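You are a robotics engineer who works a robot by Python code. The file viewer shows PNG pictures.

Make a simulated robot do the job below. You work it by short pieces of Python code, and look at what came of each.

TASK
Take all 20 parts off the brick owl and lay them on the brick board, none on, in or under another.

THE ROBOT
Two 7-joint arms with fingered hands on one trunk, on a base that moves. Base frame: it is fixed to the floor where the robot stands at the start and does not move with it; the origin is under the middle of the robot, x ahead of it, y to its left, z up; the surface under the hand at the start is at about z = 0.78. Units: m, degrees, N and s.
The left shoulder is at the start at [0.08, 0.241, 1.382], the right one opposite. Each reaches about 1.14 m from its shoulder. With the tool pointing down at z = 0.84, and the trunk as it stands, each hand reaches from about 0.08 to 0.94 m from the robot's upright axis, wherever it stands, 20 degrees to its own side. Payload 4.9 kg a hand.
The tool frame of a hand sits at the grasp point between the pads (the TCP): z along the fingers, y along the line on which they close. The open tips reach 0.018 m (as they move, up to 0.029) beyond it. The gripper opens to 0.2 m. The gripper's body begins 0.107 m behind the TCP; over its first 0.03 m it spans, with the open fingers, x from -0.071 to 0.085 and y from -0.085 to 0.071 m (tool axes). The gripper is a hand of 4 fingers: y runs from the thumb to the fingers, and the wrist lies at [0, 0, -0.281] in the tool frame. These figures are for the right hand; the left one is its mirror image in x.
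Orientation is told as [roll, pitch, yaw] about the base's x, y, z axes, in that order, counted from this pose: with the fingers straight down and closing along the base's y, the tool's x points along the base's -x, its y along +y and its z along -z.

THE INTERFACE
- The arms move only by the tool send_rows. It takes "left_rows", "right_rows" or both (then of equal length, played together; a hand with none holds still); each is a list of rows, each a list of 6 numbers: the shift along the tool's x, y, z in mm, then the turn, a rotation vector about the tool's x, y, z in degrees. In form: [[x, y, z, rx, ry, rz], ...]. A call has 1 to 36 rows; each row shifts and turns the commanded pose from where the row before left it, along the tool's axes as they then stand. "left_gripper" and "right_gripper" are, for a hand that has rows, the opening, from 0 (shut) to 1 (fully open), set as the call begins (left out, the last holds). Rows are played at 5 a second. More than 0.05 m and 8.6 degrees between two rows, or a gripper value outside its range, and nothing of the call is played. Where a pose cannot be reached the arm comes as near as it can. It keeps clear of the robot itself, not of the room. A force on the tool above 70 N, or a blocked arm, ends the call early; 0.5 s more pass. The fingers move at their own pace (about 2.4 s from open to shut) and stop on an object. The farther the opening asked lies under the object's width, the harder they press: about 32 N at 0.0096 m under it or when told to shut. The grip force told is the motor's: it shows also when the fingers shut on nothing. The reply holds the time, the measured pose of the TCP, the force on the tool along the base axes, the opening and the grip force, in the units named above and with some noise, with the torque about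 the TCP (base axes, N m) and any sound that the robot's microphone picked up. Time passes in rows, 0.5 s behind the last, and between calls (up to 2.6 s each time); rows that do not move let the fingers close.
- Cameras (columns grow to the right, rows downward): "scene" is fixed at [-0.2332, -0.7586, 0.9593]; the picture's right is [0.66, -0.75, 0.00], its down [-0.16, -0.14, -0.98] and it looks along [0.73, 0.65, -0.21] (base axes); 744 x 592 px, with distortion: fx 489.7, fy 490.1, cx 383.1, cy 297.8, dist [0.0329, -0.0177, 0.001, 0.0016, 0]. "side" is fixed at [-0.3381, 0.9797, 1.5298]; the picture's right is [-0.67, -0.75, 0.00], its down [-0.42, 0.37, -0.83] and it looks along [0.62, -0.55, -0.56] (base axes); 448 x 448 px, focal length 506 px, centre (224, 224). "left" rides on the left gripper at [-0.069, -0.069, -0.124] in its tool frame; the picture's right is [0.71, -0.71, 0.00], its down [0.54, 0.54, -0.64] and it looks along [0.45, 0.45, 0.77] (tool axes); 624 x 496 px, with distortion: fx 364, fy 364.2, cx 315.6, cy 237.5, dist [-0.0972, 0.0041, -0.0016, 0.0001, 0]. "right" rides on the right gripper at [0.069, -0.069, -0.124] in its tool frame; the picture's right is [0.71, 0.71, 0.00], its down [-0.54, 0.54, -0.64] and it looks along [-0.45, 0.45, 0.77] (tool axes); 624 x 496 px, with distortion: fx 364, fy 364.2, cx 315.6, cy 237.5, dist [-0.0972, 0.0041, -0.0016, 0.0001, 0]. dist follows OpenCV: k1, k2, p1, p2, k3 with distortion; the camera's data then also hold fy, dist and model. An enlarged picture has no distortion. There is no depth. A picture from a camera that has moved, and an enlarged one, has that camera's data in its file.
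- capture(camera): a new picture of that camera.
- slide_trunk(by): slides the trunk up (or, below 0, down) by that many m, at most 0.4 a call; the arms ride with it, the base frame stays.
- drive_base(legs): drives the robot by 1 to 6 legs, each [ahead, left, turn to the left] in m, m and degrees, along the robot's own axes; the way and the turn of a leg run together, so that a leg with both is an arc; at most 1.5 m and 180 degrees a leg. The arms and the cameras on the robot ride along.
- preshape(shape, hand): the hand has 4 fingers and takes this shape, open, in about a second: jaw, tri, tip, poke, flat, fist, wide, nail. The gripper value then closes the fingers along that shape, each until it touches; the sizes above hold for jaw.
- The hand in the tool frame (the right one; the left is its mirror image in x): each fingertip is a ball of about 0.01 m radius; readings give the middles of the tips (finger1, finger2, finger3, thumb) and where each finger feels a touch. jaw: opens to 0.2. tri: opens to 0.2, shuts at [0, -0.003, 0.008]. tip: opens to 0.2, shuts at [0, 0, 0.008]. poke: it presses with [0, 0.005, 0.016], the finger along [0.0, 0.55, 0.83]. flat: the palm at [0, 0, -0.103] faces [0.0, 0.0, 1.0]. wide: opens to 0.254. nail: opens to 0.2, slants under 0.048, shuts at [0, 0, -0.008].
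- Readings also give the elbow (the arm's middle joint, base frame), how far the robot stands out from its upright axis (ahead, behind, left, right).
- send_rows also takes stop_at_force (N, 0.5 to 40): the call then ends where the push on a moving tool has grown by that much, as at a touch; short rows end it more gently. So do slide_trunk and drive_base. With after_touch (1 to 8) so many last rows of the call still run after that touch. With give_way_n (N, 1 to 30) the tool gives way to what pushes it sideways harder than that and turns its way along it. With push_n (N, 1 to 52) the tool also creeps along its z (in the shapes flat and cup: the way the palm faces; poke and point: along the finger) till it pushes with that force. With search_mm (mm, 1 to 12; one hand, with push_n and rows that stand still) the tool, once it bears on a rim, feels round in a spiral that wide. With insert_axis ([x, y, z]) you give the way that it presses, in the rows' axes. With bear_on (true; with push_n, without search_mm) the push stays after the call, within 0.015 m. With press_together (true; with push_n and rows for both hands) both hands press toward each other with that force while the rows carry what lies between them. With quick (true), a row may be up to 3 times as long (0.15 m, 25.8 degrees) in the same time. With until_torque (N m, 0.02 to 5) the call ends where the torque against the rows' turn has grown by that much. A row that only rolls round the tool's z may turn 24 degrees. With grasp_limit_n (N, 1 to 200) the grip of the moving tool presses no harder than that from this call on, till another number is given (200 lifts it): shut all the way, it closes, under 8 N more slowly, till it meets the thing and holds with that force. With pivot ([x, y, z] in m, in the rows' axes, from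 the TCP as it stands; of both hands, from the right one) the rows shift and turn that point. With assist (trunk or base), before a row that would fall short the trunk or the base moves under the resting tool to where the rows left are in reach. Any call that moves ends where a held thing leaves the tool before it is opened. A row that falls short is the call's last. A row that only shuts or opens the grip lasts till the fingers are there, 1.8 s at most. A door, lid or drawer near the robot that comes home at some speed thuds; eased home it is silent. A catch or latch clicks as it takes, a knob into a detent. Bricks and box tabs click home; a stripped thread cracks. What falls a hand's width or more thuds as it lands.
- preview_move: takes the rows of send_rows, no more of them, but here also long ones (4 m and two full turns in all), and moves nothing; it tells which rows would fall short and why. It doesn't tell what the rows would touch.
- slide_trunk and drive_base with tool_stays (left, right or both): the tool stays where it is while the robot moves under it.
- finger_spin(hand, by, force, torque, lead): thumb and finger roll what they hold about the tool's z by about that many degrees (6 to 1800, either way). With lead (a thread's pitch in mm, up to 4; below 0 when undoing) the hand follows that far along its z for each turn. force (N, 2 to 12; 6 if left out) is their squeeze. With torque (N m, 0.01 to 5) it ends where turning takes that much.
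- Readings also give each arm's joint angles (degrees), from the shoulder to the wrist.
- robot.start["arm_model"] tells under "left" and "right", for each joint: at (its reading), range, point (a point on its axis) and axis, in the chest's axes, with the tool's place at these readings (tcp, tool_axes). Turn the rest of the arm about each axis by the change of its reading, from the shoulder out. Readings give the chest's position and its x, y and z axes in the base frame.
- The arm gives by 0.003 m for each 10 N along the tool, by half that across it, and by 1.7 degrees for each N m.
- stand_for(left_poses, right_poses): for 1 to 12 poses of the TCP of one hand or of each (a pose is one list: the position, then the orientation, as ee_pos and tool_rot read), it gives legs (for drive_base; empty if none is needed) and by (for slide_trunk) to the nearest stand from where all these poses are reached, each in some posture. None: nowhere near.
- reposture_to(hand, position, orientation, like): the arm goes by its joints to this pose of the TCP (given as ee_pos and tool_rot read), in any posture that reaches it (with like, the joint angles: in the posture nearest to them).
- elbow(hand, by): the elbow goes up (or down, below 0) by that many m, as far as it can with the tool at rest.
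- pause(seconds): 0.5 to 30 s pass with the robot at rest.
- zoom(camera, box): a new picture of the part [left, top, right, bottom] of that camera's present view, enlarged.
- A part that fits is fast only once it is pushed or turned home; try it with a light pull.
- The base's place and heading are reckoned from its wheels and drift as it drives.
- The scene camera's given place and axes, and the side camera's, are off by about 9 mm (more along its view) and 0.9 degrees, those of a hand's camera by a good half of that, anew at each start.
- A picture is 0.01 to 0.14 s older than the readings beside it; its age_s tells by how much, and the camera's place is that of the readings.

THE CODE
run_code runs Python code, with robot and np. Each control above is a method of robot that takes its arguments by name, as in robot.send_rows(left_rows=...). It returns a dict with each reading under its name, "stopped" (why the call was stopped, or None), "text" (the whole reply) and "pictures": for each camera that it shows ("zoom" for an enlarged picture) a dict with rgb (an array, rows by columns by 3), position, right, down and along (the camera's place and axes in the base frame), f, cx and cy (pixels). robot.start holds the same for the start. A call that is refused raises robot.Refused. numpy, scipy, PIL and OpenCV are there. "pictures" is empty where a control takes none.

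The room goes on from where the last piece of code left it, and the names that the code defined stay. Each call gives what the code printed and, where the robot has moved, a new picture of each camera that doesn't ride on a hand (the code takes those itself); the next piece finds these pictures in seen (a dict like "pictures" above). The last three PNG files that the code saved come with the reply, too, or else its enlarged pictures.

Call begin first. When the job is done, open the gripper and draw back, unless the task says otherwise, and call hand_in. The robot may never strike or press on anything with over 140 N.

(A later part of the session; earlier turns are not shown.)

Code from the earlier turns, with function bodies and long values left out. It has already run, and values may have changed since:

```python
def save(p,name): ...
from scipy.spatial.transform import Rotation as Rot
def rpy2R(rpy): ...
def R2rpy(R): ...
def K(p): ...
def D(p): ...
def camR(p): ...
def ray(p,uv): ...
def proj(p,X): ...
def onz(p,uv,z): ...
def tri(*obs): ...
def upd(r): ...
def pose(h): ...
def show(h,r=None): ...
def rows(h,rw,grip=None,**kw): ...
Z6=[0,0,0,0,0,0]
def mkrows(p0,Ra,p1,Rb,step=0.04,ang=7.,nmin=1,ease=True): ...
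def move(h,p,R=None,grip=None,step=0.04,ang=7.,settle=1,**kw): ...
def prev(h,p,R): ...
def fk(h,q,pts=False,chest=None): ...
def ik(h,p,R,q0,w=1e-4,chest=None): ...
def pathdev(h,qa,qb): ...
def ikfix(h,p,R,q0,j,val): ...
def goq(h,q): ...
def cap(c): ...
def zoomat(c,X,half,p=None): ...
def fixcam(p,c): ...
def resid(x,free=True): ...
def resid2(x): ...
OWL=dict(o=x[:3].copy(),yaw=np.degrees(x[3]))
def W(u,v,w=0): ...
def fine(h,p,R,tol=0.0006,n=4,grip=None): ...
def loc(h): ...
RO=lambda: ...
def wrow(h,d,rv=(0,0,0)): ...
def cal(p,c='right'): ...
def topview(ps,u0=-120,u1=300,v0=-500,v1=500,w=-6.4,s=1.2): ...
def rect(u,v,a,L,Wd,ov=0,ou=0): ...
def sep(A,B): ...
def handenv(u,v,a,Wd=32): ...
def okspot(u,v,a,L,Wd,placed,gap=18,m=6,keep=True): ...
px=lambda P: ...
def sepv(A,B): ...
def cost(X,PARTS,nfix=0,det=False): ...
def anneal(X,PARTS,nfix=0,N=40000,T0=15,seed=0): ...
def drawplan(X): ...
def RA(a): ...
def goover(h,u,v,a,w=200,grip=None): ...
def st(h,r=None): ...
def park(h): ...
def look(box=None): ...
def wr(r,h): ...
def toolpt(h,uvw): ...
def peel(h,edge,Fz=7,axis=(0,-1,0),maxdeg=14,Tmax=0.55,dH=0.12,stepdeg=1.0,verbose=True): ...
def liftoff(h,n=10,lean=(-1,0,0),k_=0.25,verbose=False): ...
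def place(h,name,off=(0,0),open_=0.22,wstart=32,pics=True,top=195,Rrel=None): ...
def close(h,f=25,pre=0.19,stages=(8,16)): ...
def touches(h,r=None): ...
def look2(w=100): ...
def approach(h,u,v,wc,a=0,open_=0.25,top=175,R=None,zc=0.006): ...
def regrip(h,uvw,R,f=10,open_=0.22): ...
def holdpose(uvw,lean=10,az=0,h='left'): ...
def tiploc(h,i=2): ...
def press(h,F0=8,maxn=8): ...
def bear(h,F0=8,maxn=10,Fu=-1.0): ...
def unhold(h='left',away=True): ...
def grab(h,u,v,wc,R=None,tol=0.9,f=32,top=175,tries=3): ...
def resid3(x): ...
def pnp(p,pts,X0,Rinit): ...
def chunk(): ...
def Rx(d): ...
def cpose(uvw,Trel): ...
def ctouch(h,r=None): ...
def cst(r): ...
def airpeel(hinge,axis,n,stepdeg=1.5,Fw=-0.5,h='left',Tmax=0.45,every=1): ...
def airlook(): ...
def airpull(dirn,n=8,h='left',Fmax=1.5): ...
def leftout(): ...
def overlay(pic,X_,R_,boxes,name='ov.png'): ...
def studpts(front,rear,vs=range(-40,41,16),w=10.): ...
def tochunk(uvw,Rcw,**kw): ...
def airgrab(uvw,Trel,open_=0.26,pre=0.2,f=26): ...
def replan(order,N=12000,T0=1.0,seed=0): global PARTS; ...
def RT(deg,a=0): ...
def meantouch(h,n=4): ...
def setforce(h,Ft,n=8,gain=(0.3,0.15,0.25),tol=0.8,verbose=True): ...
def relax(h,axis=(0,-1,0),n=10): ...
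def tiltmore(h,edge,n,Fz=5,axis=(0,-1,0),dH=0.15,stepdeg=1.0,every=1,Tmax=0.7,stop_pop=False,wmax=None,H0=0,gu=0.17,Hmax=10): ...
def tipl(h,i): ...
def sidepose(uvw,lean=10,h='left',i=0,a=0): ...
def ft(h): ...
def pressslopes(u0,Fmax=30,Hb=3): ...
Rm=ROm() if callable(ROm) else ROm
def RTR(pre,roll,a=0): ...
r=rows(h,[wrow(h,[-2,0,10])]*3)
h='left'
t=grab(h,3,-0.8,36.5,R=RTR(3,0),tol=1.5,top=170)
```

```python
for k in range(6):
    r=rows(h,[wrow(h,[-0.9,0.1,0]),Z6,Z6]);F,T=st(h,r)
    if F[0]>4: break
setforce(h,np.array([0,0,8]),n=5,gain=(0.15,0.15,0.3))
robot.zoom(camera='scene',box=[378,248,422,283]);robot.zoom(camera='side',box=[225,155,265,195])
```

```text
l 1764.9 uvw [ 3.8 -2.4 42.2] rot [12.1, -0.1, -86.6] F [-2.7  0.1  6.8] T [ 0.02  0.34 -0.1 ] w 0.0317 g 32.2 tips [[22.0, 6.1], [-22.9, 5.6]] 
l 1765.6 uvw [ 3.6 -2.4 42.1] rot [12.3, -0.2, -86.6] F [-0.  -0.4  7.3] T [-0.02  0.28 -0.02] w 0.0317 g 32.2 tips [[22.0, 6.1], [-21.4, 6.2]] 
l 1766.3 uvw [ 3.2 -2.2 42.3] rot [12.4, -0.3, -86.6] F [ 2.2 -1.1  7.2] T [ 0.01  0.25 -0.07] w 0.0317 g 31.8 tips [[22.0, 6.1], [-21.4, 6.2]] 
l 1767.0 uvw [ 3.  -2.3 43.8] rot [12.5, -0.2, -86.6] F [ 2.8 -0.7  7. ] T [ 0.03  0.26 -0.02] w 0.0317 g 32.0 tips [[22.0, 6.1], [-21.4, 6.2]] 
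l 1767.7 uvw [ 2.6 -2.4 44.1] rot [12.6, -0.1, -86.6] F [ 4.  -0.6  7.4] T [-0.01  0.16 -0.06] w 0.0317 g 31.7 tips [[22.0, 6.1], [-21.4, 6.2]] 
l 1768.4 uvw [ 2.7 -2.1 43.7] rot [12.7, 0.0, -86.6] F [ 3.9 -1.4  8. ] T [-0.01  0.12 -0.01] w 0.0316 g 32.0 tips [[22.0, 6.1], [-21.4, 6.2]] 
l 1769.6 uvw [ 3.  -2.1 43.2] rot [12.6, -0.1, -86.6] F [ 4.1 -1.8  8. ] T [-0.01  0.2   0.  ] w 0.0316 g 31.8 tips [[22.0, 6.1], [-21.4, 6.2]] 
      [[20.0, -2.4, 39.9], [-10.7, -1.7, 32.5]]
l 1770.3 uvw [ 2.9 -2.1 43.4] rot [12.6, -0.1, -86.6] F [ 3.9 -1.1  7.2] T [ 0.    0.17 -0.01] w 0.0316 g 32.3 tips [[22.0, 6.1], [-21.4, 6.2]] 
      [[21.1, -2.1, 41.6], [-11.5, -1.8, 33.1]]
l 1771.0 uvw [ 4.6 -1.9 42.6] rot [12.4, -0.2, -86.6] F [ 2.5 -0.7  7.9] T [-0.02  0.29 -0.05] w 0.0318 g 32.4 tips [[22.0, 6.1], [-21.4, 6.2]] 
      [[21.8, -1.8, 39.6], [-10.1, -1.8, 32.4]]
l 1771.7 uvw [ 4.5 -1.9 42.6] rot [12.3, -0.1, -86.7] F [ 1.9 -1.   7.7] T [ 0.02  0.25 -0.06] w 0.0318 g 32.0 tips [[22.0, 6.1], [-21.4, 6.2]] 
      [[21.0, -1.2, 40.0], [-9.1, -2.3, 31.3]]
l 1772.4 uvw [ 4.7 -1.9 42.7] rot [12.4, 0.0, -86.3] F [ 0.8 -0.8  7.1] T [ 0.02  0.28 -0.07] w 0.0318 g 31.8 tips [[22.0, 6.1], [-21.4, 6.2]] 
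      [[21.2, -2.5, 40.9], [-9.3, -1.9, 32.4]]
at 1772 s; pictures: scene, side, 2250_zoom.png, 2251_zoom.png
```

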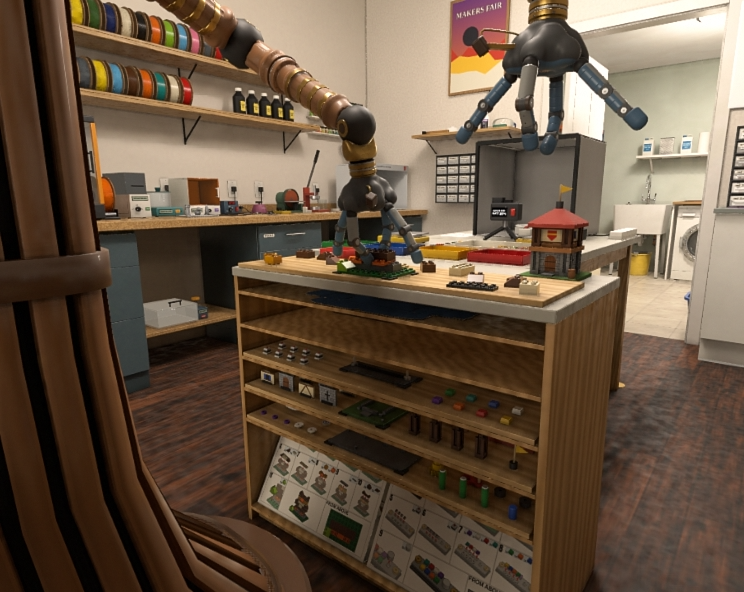

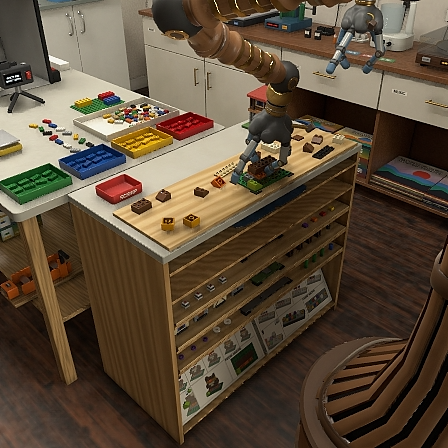

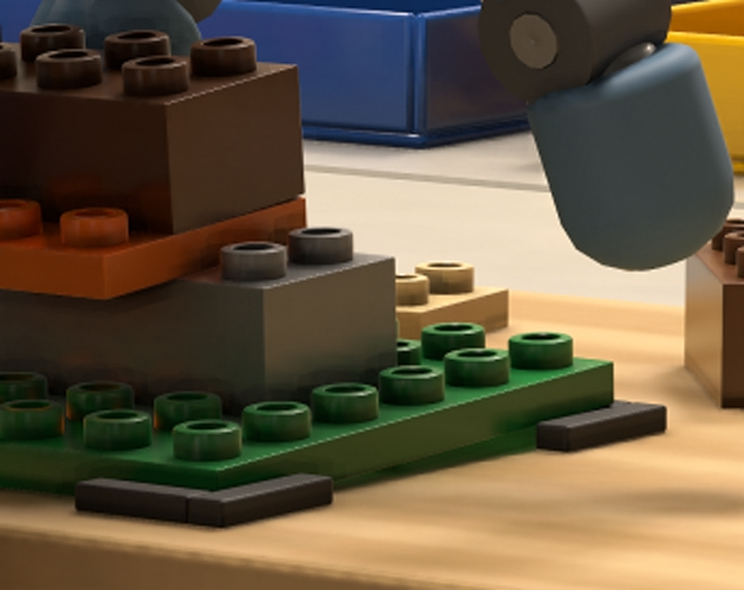

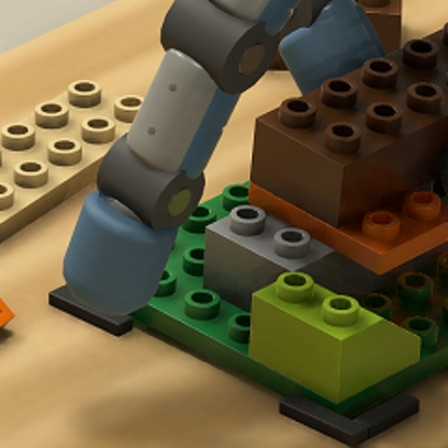

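```python
r=rows(h,[wrow(h,[0,0,0.7],[0,1.2,0])]*3+[Z6]*3,pivot=[0,0,0.007]);st(h,r)
r=rows(h,[wrow(h,[0,0,1.0])]*3+[Z6]*3);st(h,r);t=meantouch(h,3);print(t)
du=2.6-t[:,0].mean();dv=-0.8-t[:,1].mean()
r=rows(h,[wrow(h,[du/2,dv/2,0])]*2+[Z6]*3);st(h,r);t=meantouch(h,3);print(t)
robot.zoom(camera='scene',box=[345,225,425,289])
r=rows(h,[wrow(h,[0,0,-1.0])]*10,stop_at_force=4);st(h,r);print(meantouch(h,2))
setforce(h,np.array([0,0,6]),n=4,gain=(0.15,0.15,0.3),verbose=False);st(h)
robot.zoom(camera='scene',box=[378,248,422,283]);robot.zoom(camera='side',box=[225,140,295,210])
```

```text
l 1773.7 uvw [ 4.4 -1.6 44.5] rot [8.7, 0.0, -86.3] F [ 0.6 -1.1  3.7] T [ 0.02  0.18 -0.04] w 0.032 g 32.3 tips [[19.0, 5.0], [-25.2, 7.2]] 
l 1775.2 uvw [ 4.7 -0.8 45.7] rot [8.8, 0.2, -86.1] F [-0.5 -0.8  0.4] T [0.01 0.04 0.01] w 0.0323 g 31.5 tips [[19.0, 5.0], [-24.2, 7.3]] 
[[ 19.4  -1.1  42.2]
 [-11.9  -0.8  35.3]]
l 1777.3 uvw [ 4.2 -0.8 45.6] rot [8.8, 0.1, -86.1] F [ 1.5 -0.6  0.9] T [ 0.01  0.07 -0.01] w 0.0321 g 32.7 tips [[19.0, 5.0], [-23.6, 6.6]] 
[[ 18.5  -1.   42.9]
 [-12.4  -1.   36.1]]
l 1780.2 uvw [ 2.5 -1.5 44.1] rot [8.7, 0.1, -86.1] F [ 0.6 -0.9  0.8] T [-0.04  0.02  0.  ] w 0.0323 g 32.3 tips [[20.9, 5.3], [-22.4, 6.7]] ['stopped in row 6 (left hand): the force on the tool changed by as much as was asked; the commanded pose now li']
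[[ 18.1  -1.   41.3]
 [-12.8  -2.   34.9]]
l 1783.4 uvw [ 2.5 -1.6 43.7] rot [8.8, 0.1, -86.1] F [0.3 0.6 5.4] T [-0.02  0.05 -0.02] w 0.0327 g 31.7 tips [[20.8, 5.4], [-22.9, 6.4]]
at 1783 s; pictures: scene, side, 2262_zoom.png, 2270_zoom.png, 2271_zoom.png
```

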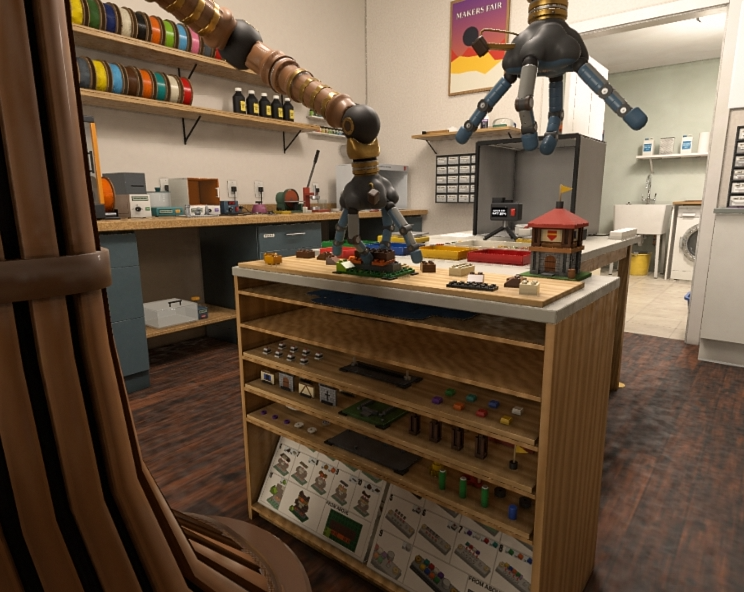

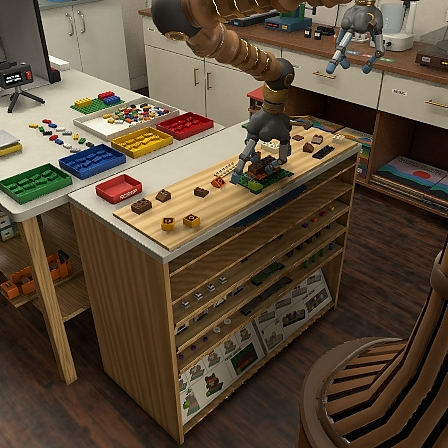

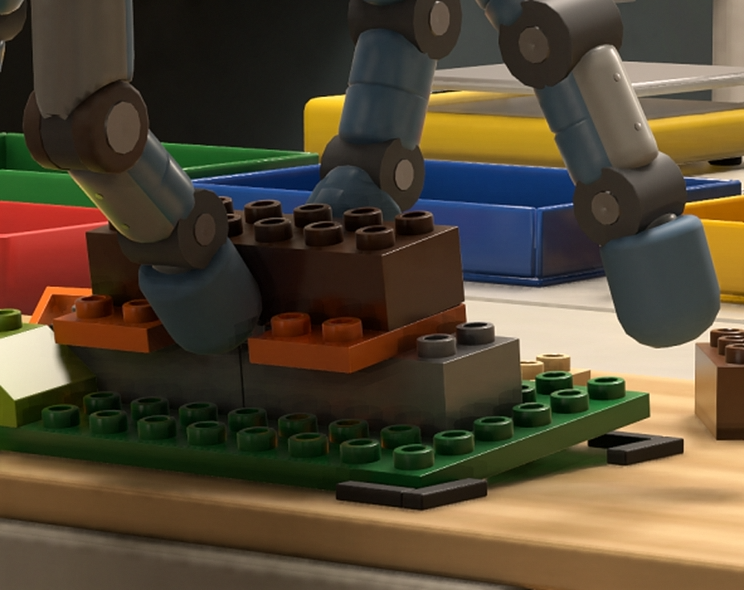

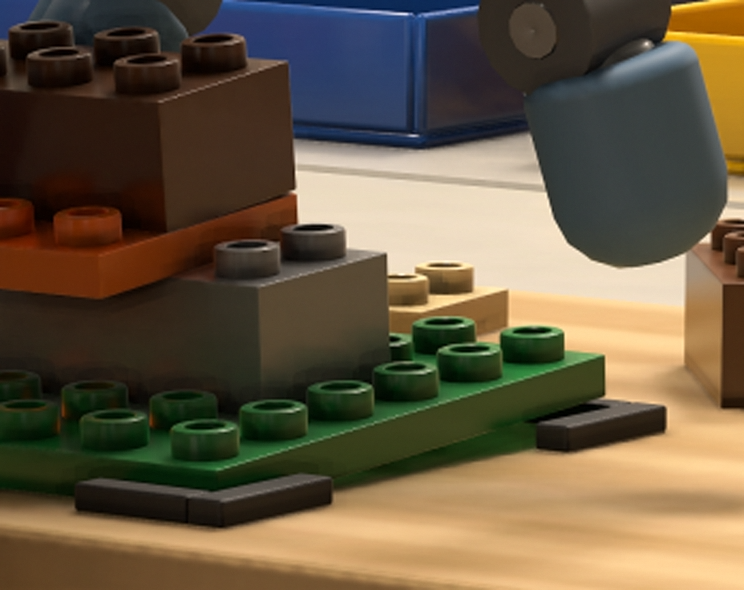

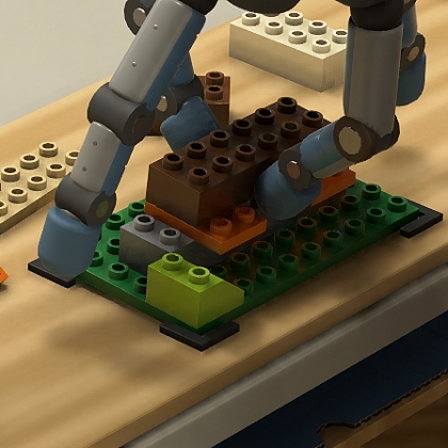

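```python
z=zoomat('left',W(0,0,10),250)
robot.zoom(camera='side',box=[226,165,256,195])
move('right',W(150,-200,170),RA(135),settle=2)
zr=zoomat('right',W(10,0,10),140)
```

```text
at 1788 s; pictures: scene, side, 2274_zoom.png, 2275_zoom.png, 2278_zoom.png
```

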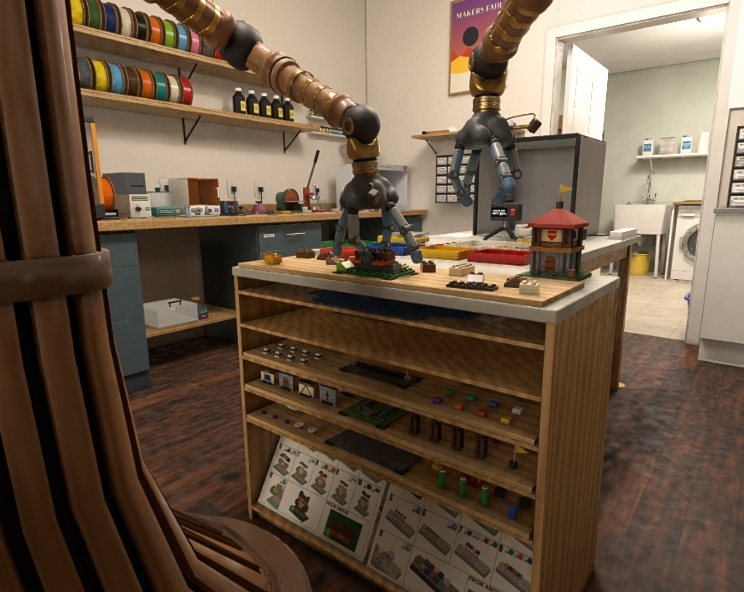

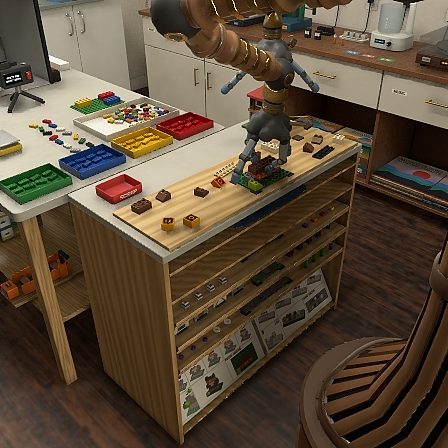

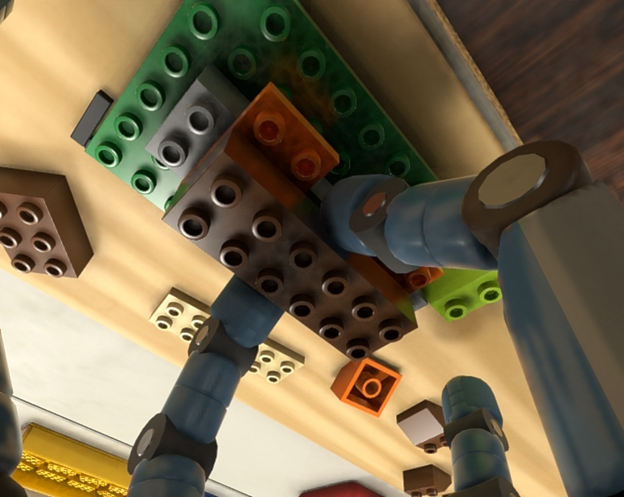

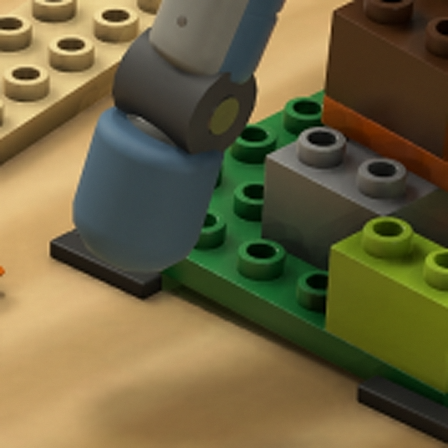

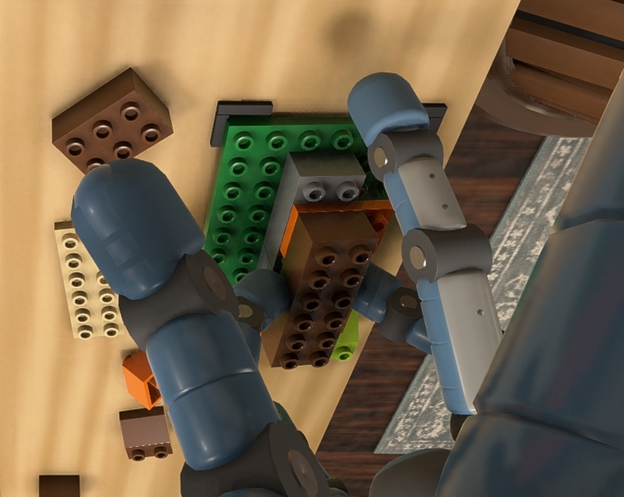

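```python
pts=[((106,154),(40,-72,3.6)),((127,127),(24,-72,3.6)),((150,97),(8,-72,3.6)),((175,62),(-8,-72,3.6)),((203,22),(-24,-72,3.6)),((142,181),(40,-56,3.6)),((242,63),(-24,-56,3.6)),((275,23),(-40,-56,3.6)),((312,65),(-40,-40,3.6)),((344,103),(-40,-24,3.6)),((372,137),(-40,-8,3.6)),((489,292),(-40,72,22.8)),((456,308),(-24,72,22.8)),((199,120),(-8,-56,22.8)),((171,153),(8,-56,22.8))]
def fitbase(z,pts):
    Xo,Ro=pnp(cal(z),pts,W(3,0,3),Rm)
    print((RO().apply(Xo-OWL['o'])*1000).round(1), Rot.from_matrix(Rm.T@Ro).as_rotvec(degrees=True).round(2))
    for c in[(-48,-80),(-48,80),(48,80),(48,-80)]: print(c,(RO().apply(Xo+Ro@np.array([c[0],c[1],-6.4])/1000-OWL['o'])*1000).round(1))
    return Xo,Ro
Xo,Ro=fitbase(z,pts)
Xb,Rb=pnp(cal(z),studpts([(226,191),(265,226),(302,257),(334,285),(364,307),(392,331)],[(193,225),(234,256),(270,283),(302,308),(331,329),(357,348)],w=22.8),W(3,0,26),Rm)
print((RO().apply(Xb-OWL['o'])*1000).round(1), Rot.from_matrix(Rm.T@Rb).as_rotvec(degrees=True).round(2))
park('right')
```

```text
rms 0.74
[-8.4 -3.  -0.3] [-1.77 -2.17 -0.61]
(-48, -80) [-57.  -82.7  -6.1]
(-48, 80) [-55.2  77.2 -11. ]
(48, 80) [40.7 76.2 -7.3]
(48, -80) [ 38.9 -83.7  -2.4]
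rms 0.77
[-9.2 -2.6 25.6] [-0.9  -6.37  0.02]
at 1794 s; pictures: scene, side
```

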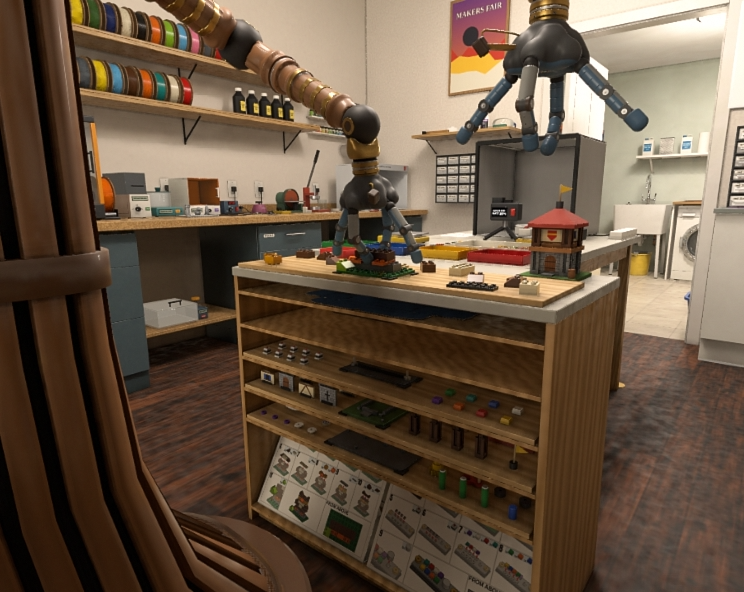

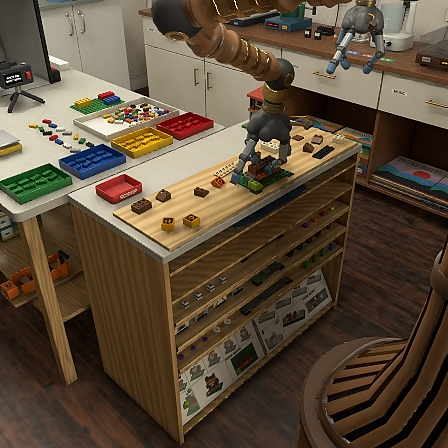

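```python
r=rows(h,[wrow(h,[0,0,1.0],[0,0.55,0])]*4+[Z6]*3,pivot=[0,0,0.007]);st(h,r)
r=rows(h,[wrow(h,[0.1,0.3,0],[0,0,0.55])]*2+[Z6]*3);st(h,r);t=meantouch(h,3);print(t)
robot.zoom(camera='scene',box=[335,225,425,297])
r=rows(h,[wrow(h,[0,0,-1.0])]*10,stop_at_force=4);st(h,r);print(meantouch(h,2))
setforce(h,np.array([0,0,6]),n=4,gain=(0.15,0.15,0.3),verbose=False);st(h)
robot.zoom(camera='scene',box=[378,248,422,283]);robot.zoom(camera='side',box=[225,140,295,210])
```

```text
l 1795.9 uvw [ 4.1 -0.8 45.5] rot [7.0, -0.3, -86.4] F [ 0.  -0.3 -0.9] T [-0.01 -0.04  0.06] w 0.0317 g 32.3 tips [[22.4, 5.5], [-21.7, 5.7]] 
l 1797.3 uvw [ 5.  -2.4 44.8] rot [6.9, -0.2, -85.5] F [-0.2 -0.1 -0.9] T [ 0.04  0.03 -0.01] w 0.0317 g 32.0 tips [[22.4, 5.5], [-21.7, 5.7]] 
[[ 21.2  -2.5  40.7]
 [-10.1  -2.9  35.9]]
l 1799.9 uvw [ 4.1 -0.9 42.3] rot [6.9, -0.2, -85.5] F [-0.3 -0.5  0.9] T [-0.02  0.01 -0.04] w 0.0317 g 32.4 tips [[21.3, 6.6], [-21.7, 5.7]] ['stopped in row 6 (left hand): the force on the tool changed by as much as was asked; the commanded pose now li']
[[ 21.1  -0.2  38. ]
 [-11.4  -1.5  33.5]]
l 1804.1 uvw [ 4.2 -0.8 42. ] rot [6.6, -0.1, -85.1] F [-0.7  0.6  5.6] T [ 0.01  0.06 -0.09] w 0.0323 g 32.5 tips [[21.3, 6.6], [-21.7, 5.7]]
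at 1804 s; pictures: scene, side, 2288_zoom.png, 2297_zoom.png, 2298_zoom.png
```

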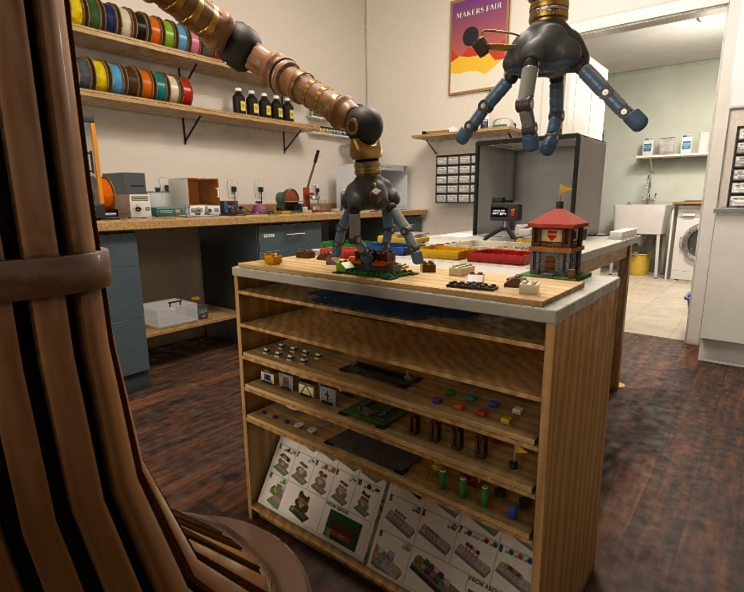

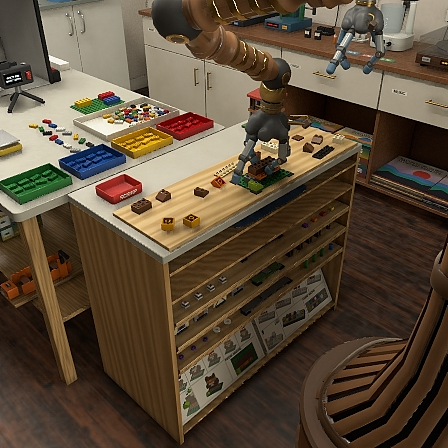

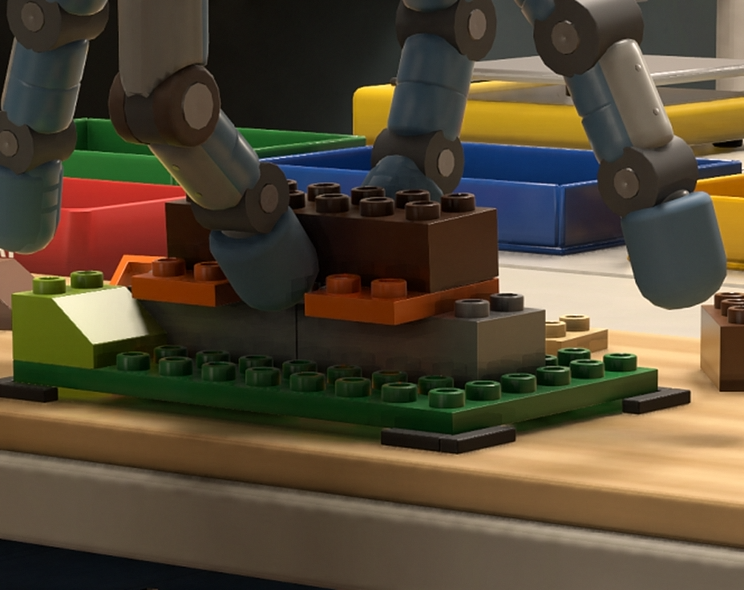

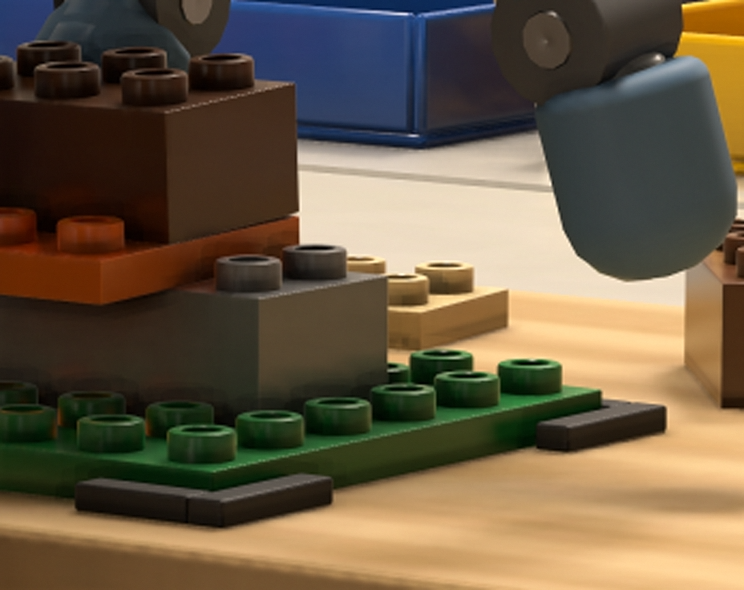

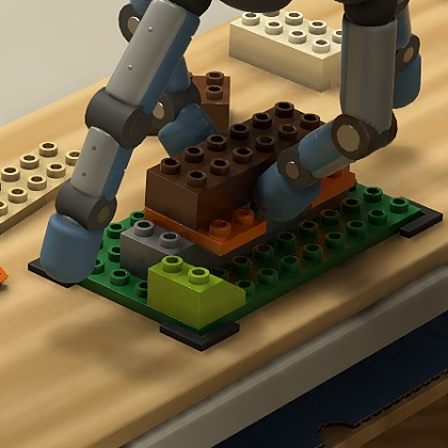

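```python
setforce(h,np.array([-2,0,8]),n=3,gain=(0.15,0.15,0.3),verbose=False)
print(tiltmore(h,(-11.8,0,25.6),8,Fz=8,dH=0.11,Hmax=4.5,H0=0.3,gu=0.22,Tmax=0.6,stepdeg=1.0,every=2))
robot.zoom(camera='scene',box=[378,248,422,283]);robot.zoom(camera='side',box=[232,155,272,195])
```

```text
l 1808.6 uvw [ 3.  -1.5 40.5] rot [8.7, 0.1, -85.5] F [-0.8 -1.   7.6] T [-0.01  0.16 -0.07] w 0.0327 g 32.4 tips [[21.3, 6.6], [-21.7, 5.7]] 
      [[20.1, -0.9, 37.3], [-12.5, -1.9, 32.0]]
l 1810.1 uvw [ 3.5 -0.5 41.1] rot [10.4, -0.2, -85.3] F [-1.1 -0.2  7.3] T [ 0.01  0.24 -0.06] w 0.0325 g 31.9 tips [[21.3, 6.6], [-21.7, 5.7]] 
      [[20.0, 0.3, 37.6], [-11.5, -1.1, 31.2]]
l 1811.6 uvw [ 3.  -0.6 41.4] rot [12.4, 0.0, -85.5] F [-1.9 -0.2  4.5] T [ 0.    0.35 -0.02] w 0.032 g 31.7 tips [[23.2, 7.5], [-21.7, 5.7]] 
      [[21.4, -0.4, 39.2], [-10.8, -1.1, 30.9]]
l 1813.0 uvw [ 1.8 -0.7 39.8] rot [14.1, 0.1, -85.2] F [-2.9  0.8  7.5] T [ 0.04  0.43 -0.07] w 0.0319 g 32.3 tips [[23.2, 7.5], [-21.7, 5.7]] ['heard: pop']
      [[19.2, -0.1, 38.2], [-12.5, -0.6, 29.1]]
end
at 1813 s; pictures: scene, side, 2313_zoom.png, 2314_zoom.png
```

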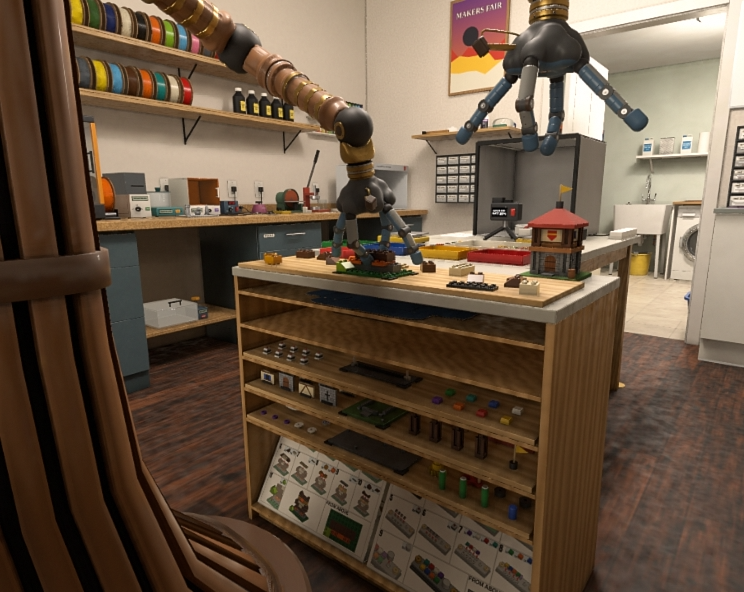

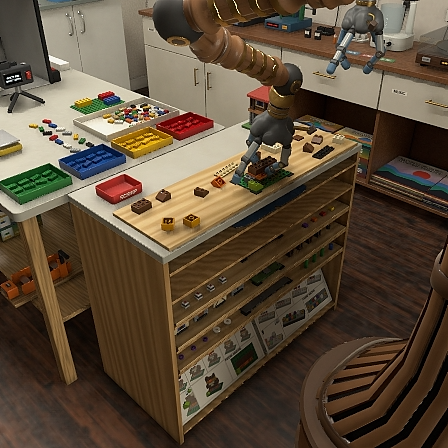

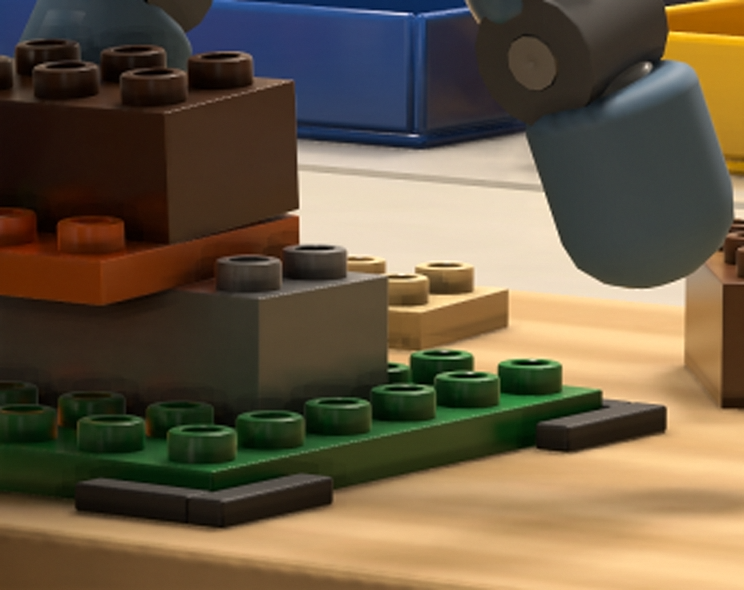

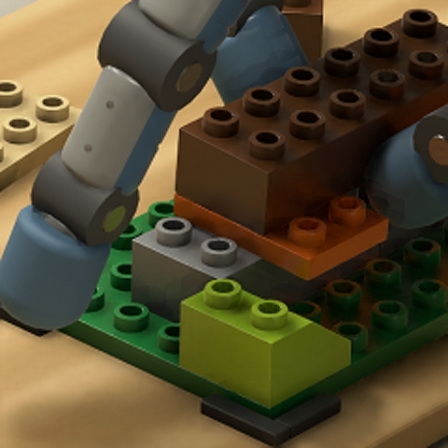

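```python
setforce(h,np.array([0,0,3]),n=3,gain=(0.15,0.15,0.3),verbose=False)
t=regrip(h,(2,-0.8,45.2),RT(14.5),open_=0.24)
if t is not None and len(t)==2 and 36.5<t[:,2].mean()<40.5:
    for g in (18,25,32):
        r=rows(h,[Z6]*2,grip=0.0,grasp_limit_n=g);F,T=st(h,r);print('   ',touches(h,r))
    setforce(h,np.array([-2.5,0,6]),n=4,gain=(0.2,0.15,0.3),verbose=False);st(h)
    print(tiltmore(h,(-12,0,25.6),8,Fz=6.5,dH=0.10,Hmax=5.5,H0=0.3,gu=0.22,Tmax=0.65,stepdeg=1.0,every=1))
robot.zoom(camera='scene',box=[378,248,422,283]);robot.zoom(camera='side',box=[232,155,272,195])
```

```text
l 1822.7 uvw [ 1.3 -0.5 47.1] rot [14.4, -0.3, -86.2] F [-0.2 -0.2  0.1] T [-0.01  0.04  0.  ] w 0.0492 g 0.1 tips [[33.6, 7.7], [-33.1, 7.5]] 
l 1825.4 uvw [ 1.3 -0.6 46.9] rot [14.4, -0.3, -86.2] F [-0.  -0.1  0.3] T [-0.02  0.    0.  ] w 0.0352 g 5.0 tips [[23.0, 6.8], [-24.8, 6.6]] 
   touch uvw [[17.7, -1.2, 46.0], [-12.7, -0.5, 34.7]]
l 1826.2 uvw [ 1.2 -0.6 46.9] rot [14.4, -0.3, -86.2] F [-0.  -0.1 -0. ] T [ 0.    0.01 -0.03] w 0.0328 g 10.2 tips [[23.0, 6.2], [-23.5, 6.9]] 
   touch uvw [[18.7, -0.6, 46.0], [-12.9, -0.7, 34.3]]
[[ 17.8  -0.7  46.2]
 [-13.5  -0.5  35.1]]
at 1827 s; pictures: scene, side, 2333_zoom.png, 2334_zoom.png
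```

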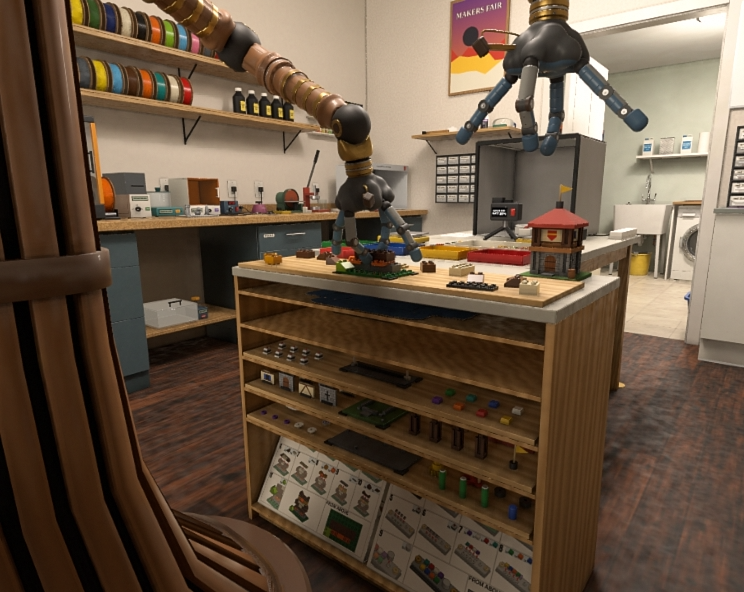

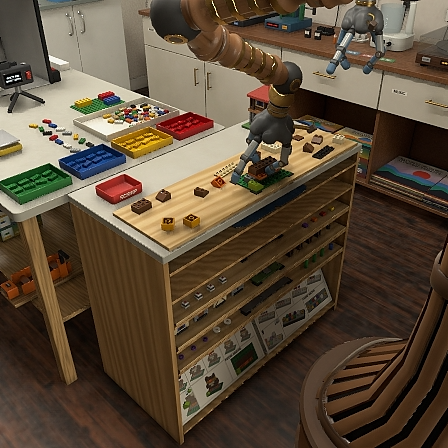

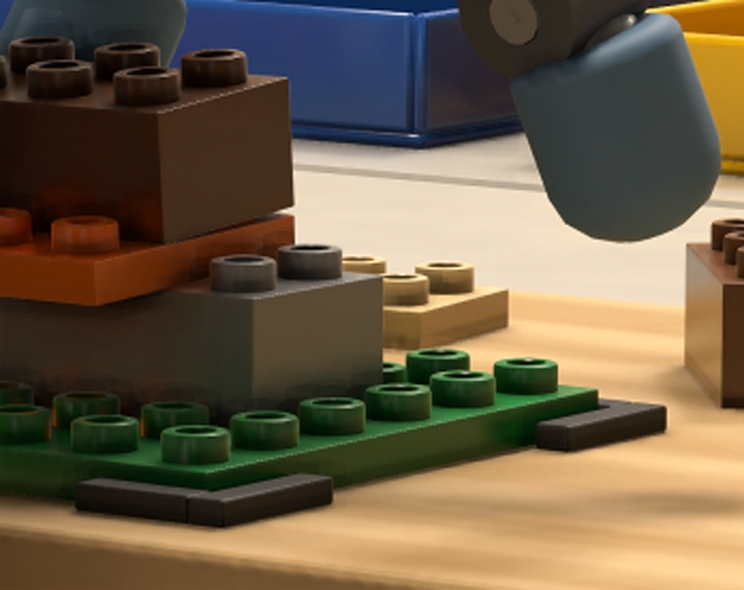

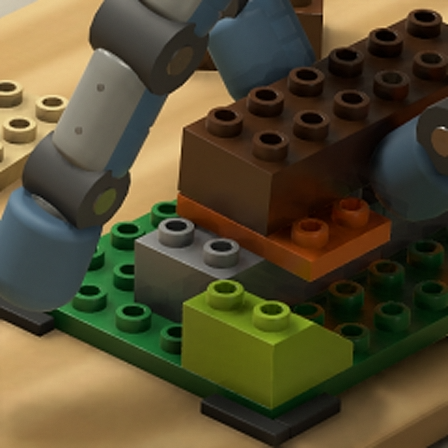

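```python
r=rows(h,[Z6],grip=0.22);r=rows(h,[wrow(h,[0.3,0,-2.3]),Z6,Z6]);st(h,r)
close(h,10,stages=(5,));t=meantouch(h,3);print(t)
if t is not None and len(t)==2 and 36.5<t[:,2].mean()<39.6:
    for g in (18,25,32):
        r=rows(h,[Z6]*2,grip=0.0,grasp_limit_n=g);F,T=st(h,r);print('   ',touches(h,r))
    setforce(h,np.array([-2.5,0,6]),n=4,gain=(0.2,0.15,0.3),verbose=False);st(h)
    print(tiltmore(h,(-12.5,0,25.6),8,Fz=6.5,dH=0.10,Hmax=5.5,H0=0.3,gu=0.22,Tmax=0.65,stepdeg=1.0,every=1))
robot.zoom(camera='scene',box=[378,248,422,283]);robot.zoom(camera='side',box=[232,155,272,195])
```

```text
l 1829.8 uvw [ 3.3 -2.2 44.1] rot [14.4, -0.3, -86.2] F [-0.3 -0.2 -0.3] T [0.03 0.01 0.01] w 0.0442 g 0.2 tips [[32.2, 8.2], [-32.3, 8.0]] 
l 1832.6 uvw [ 3.2 -2.2 44. ] rot [14.3, -0.3, -86.2] F [-0.3 -0.1  0. ] T [-0.03  0.02  0.01] w 0.0295 g 5.2 tips [[23.9, 8.3], [-23.6, 8.1]] 
   touch uvw [[20.0, -1.6, 42.0], [-10.6, -2.3, 30.8]]
l 1833.5 uvw [ 3.2 -2.2 43.9] rot [14.3, -0.3, -86.2] F [-0.4 -0.3  0.2] T [0.02 0.04 0.01] w 0.0295 g 10.2 tips [[23.0, 7.4], [-23.5, 8.7]] 
   touch uvw [[20.4, -1.8, 42.4], [-9.7, -2.8, 30.8]]
[[ 19.9  -2.1  42.1]
 [-10.   -2.3  31. ]]
l 1835.1 uvw [ 2.9 -2.2 43.9] rot [14.3, -0.3, -86.2] F [-1.   0.3  0.2] T [-0.01  0.12  0.01] w 0.0292 g 18.2 tips [[23.0, 7.4], [-23.5, 8.7]] 
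    [[19.4, -2.3, 41.4], [-10.4, -1.8, 31.5]]
l 1835.6 uvw [ 2.9 -2.2 44. ] rot [14.3, -0.3, -86.2] F [-1.5  0.1  0.1] T [0.01 0.11 0.01] w 0.0292 g 24.6 tips [[23.0, 7.4], [-22.6, 7.1]] 
    [[19.5, -2.9, 42.9], [-10.4, -2.0, 32.2]]
l 1836.1 uvw [ 2.8 -2.2 43.9] rot [14.3, -0.3, -86.2] F [-1.8  0.1  0.1] T [ 0.01  0.15 -0.01] w 0.0292 g 32.1 tips [[22.4, 6.6], [-22.4, 6.5]] 
    [[19.3, -1.7, 41.5], [-11.0, -2.7, 32.1]]
l 1839.4 uvw [ 2.7 -1.3 41.9] rot [14.2, -0.3, -86.2] F [-2.2  0.4  4.6] T [0.01 0.19 0.  ] w 0.0299 g 32.4 tips [[22.4, 7.6], [-22.4, 6.5]] 
l 1840.8 uvw [ 2.4 -1.4 41.7] rot [15.3, -0.1, -86.3] F [-1.5  0.5  4.9] T [-0.    0.23  0.01] w 0.03 g 32.4 tips [[22.4, 7.6], [-22.4, 6.5]] 
      [[19.8, -1.6, 41.1], [-10.3, -1.4, 30.0]]
l 1841.5 uvw [ 1.3 -0.8 41.9] rot [16.3, -0.4, -86.3] F [-2.  -0.2  5.6] T [0.03 0.24 0.02] w 0.0303 g 32.1 tips [[22.4, 7.6], [-21.3, 7.2]] 
      [[19.8, -1.0, 40.5], [-10.8, -0.6, 29.3]]
l 1842.2 uvw [ 0.9 -0.8 41.7] rot [17.2, -0.1, -86.2] F [-1.8 -0.5  5.8] T [-0.03  0.27 -0.02] w 0.0309 g 31.9 tips [[23.9, 7.1], [-21.3, 7.2]] 
      [[19.3, -0.9, 40.7], [-10.7, -0.3, 29.3]]
l 1842.9 uvw [ 1.5  0.3 41. ] rot [18.0, -0.2, -86.4] F [-1.7 -0.8  6.3] T [-0.03  0.33 -0.03] w 0.0305 g 32.1 tips [[23.9, 7.1], [-21.3, 7.2]] 
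      [[20.9, 0.2, 40.3], [-10.1, 0.3, 29.1]]
l 1843.7 uvw [ 1.3  0.2 41.1] rot [19.1, -0.1, -86.4] F [-3.  -0.6  5.3] T [-0.    0.38  0.01] w 0.0308 g 31.8 tips [[23.9, 7.1], [-21.3, 7.2]] 
      [[20.1, -1.0, 41.4], [-9.7, 0.8, 28.7]]
l 1844.4 uvw [ 1.3  0.2 41.4] rot [19.9, -0.3, -86.5] F [-3.7  0.3  4.4] T [0.02 0.36 0.02] w 0.0308 g 32.0 tips [[23.9, 7.1], [-21.3, 7.2]] 
      [[20.3, 0.5, 42.1], [-10.1, 0.1, 28.6]]
l 1845.1 uvw [-0.3 -1.2 43.6] rot [21.0, 0.0, -86.0] F [-3.6  0.9  4.4] T [-0.01  0.36 -0.02] w 0.0306 g 31.5 tips [[23.9, 7.1], [-21.3, 7.2]] 
      [[18.6, -0.8, 45.5], [-11.2, -0.3, 30.8]]
l 1845.8 uvw [-0.5 -1.3 43.5] rot [21.7, -0.1, -86.1] F [-3.1  1.4  7.1] T [0.03 0.4  0.01] w 0.0306 g 31.7 tips [[23.9, 7.1], [-21.3, 7.2]] 
      [[18.4, -1.9, 44.5], [-11.5, -2.2, 30.7]]
end
at 1846 s; pictures: scene, side, 2361_zoom.png, 2362_zoom.png
```

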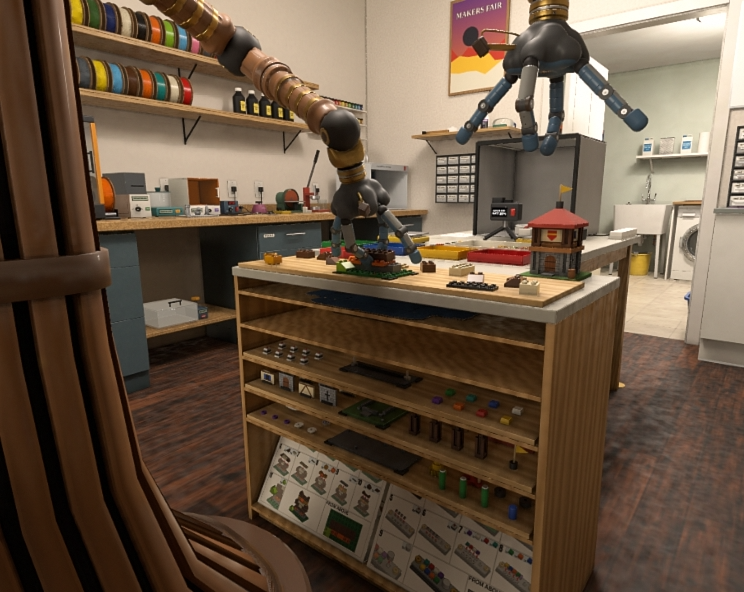

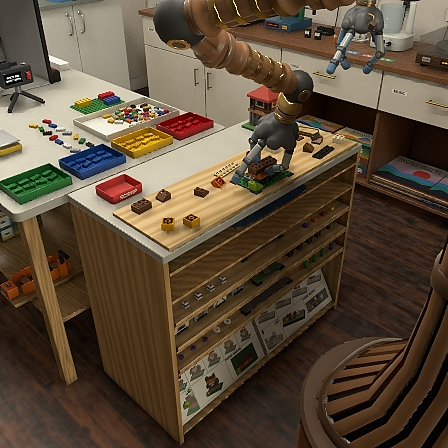

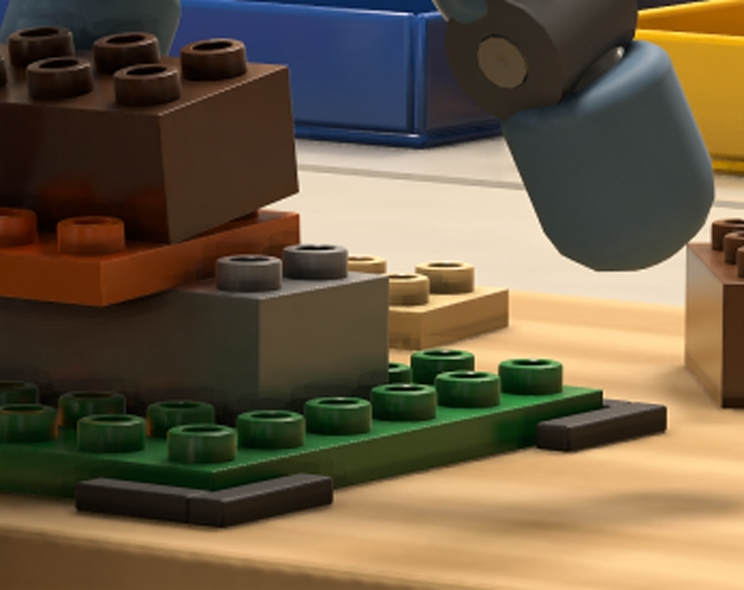

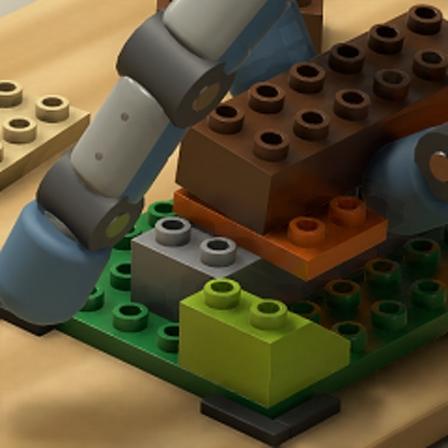

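```python
print(tiltmore(h,(-11.5,0,25.6),8,Fz=5,dH=0.10,Hmax=5,H0=0.2,gu=0.22,Tmax=0.65,stepdeg=1.0,every=1))
robot.zoom(camera='scene',box=[378,248,422,283]);robot.zoom(camera='side',box=[232,155,272,195])
```

```text
l 1847.0 uvw [-0.3 -0.2 43. ] rot [23.1, -0.1, -86.2] F [-3.2 -0.9  5.7] T [-0.02  0.28 -0.04] w 0.0306 g 32.0 tips [[23.3, 6.7], [-21.9, 6.9]] 
      [[18.0, -0.7, 44.0], [-11.9, -0.0, 30.1]]
l 1847.7 uvw [-0.5 -0.4 43.5] rot [24.4, -0.2, -86.2] F [-2.5  1.3  7.6] T [-0.01  0.24  0.02] w 0.0306 g 31.5 tips [[23.3, 6.7], [-21.9, 6.9]] 
      [[17.3, -0.6, 45.4], [-11.3, -0.2, 30.3]]
l 1848.4 uvw [-0.5  0.1 44.8] rot [25.2, -0.2, -86.4] F [-3.8  1.   7.6] T [ 0.02  0.25 -0.01] w 0.031 g 32.0 tips [[23.4, 6.2], [-21.9, 6.9]] 
      [[15.4, 0.7, 48.1], [-11.2, -0.3, 30.5]]
l 1849.1 uvw [-0.8  0.4 45. ] rot [26.3, -0.3, -86.4] F [-3.7 -0.8  6.8] T [-0.01  0.22  0.01] w 0.031 g 32.3 tips [[21.7, 6.6], [-21.9, 6.9]] 
      [[16.6, 0.4, 47.6], [-11.3, 0.4, 30.1]]
l 1849.8 uvw [-1.7 -0.1 44.5] rot [27.2, -0.2, -86.4] F [-1.8 -1.1  5.6] T [-0.04  0.18  0.  ] w 0.031 g 32.0 tips [[21.7, 6.6], [-21.9, 6.9]] 
      [[14.3, 0.0, 47.4], [-11.5, 0.9, 30.2]]
l 1850.5 uvw [-1.8 -0.2 44.6] rot [28.0, -0.1, -86.5] F [-3.4 -0.6  4.8] T [0.01 0.23 0.01] w 0.0309 g 31.9 tips [[21.7, 6.6], [-21.9, 6.9]] 
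      [[14.7, 0.8, 48.1], [-12.3, -0.4, 29.5]]
l 1851.2 uvw [-2.1  0.4 46.2] rot [29.3, -0.3, -86.1] F [-2.2 -0.2  4. ] T [-0.    0.23  0.03] w 0.0309 g 31.8 tips [[21.9, 6.3], [-21.9, 6.9]] 
      [[14.3, 0.1, 49.9], [-12.3, -0.2, 31.8]]
l 1852.0 uvw [-1.6 -0.5 46.1] rot [30.5, 0.0, -86.2] F [-3.1 -1.7  6. ] T [-0.05  0.14  0.03] w 0.031 g 31.0 tips [[20.9, 4.5], [-22.6, 7.9]] 
      [[14.1, -0.2, 49.3], [-12.5, -0.4, 30.4]]
end
at 1852 s; pictures: scene, side, 2373_zoom.png, 2374_zoom.png
```

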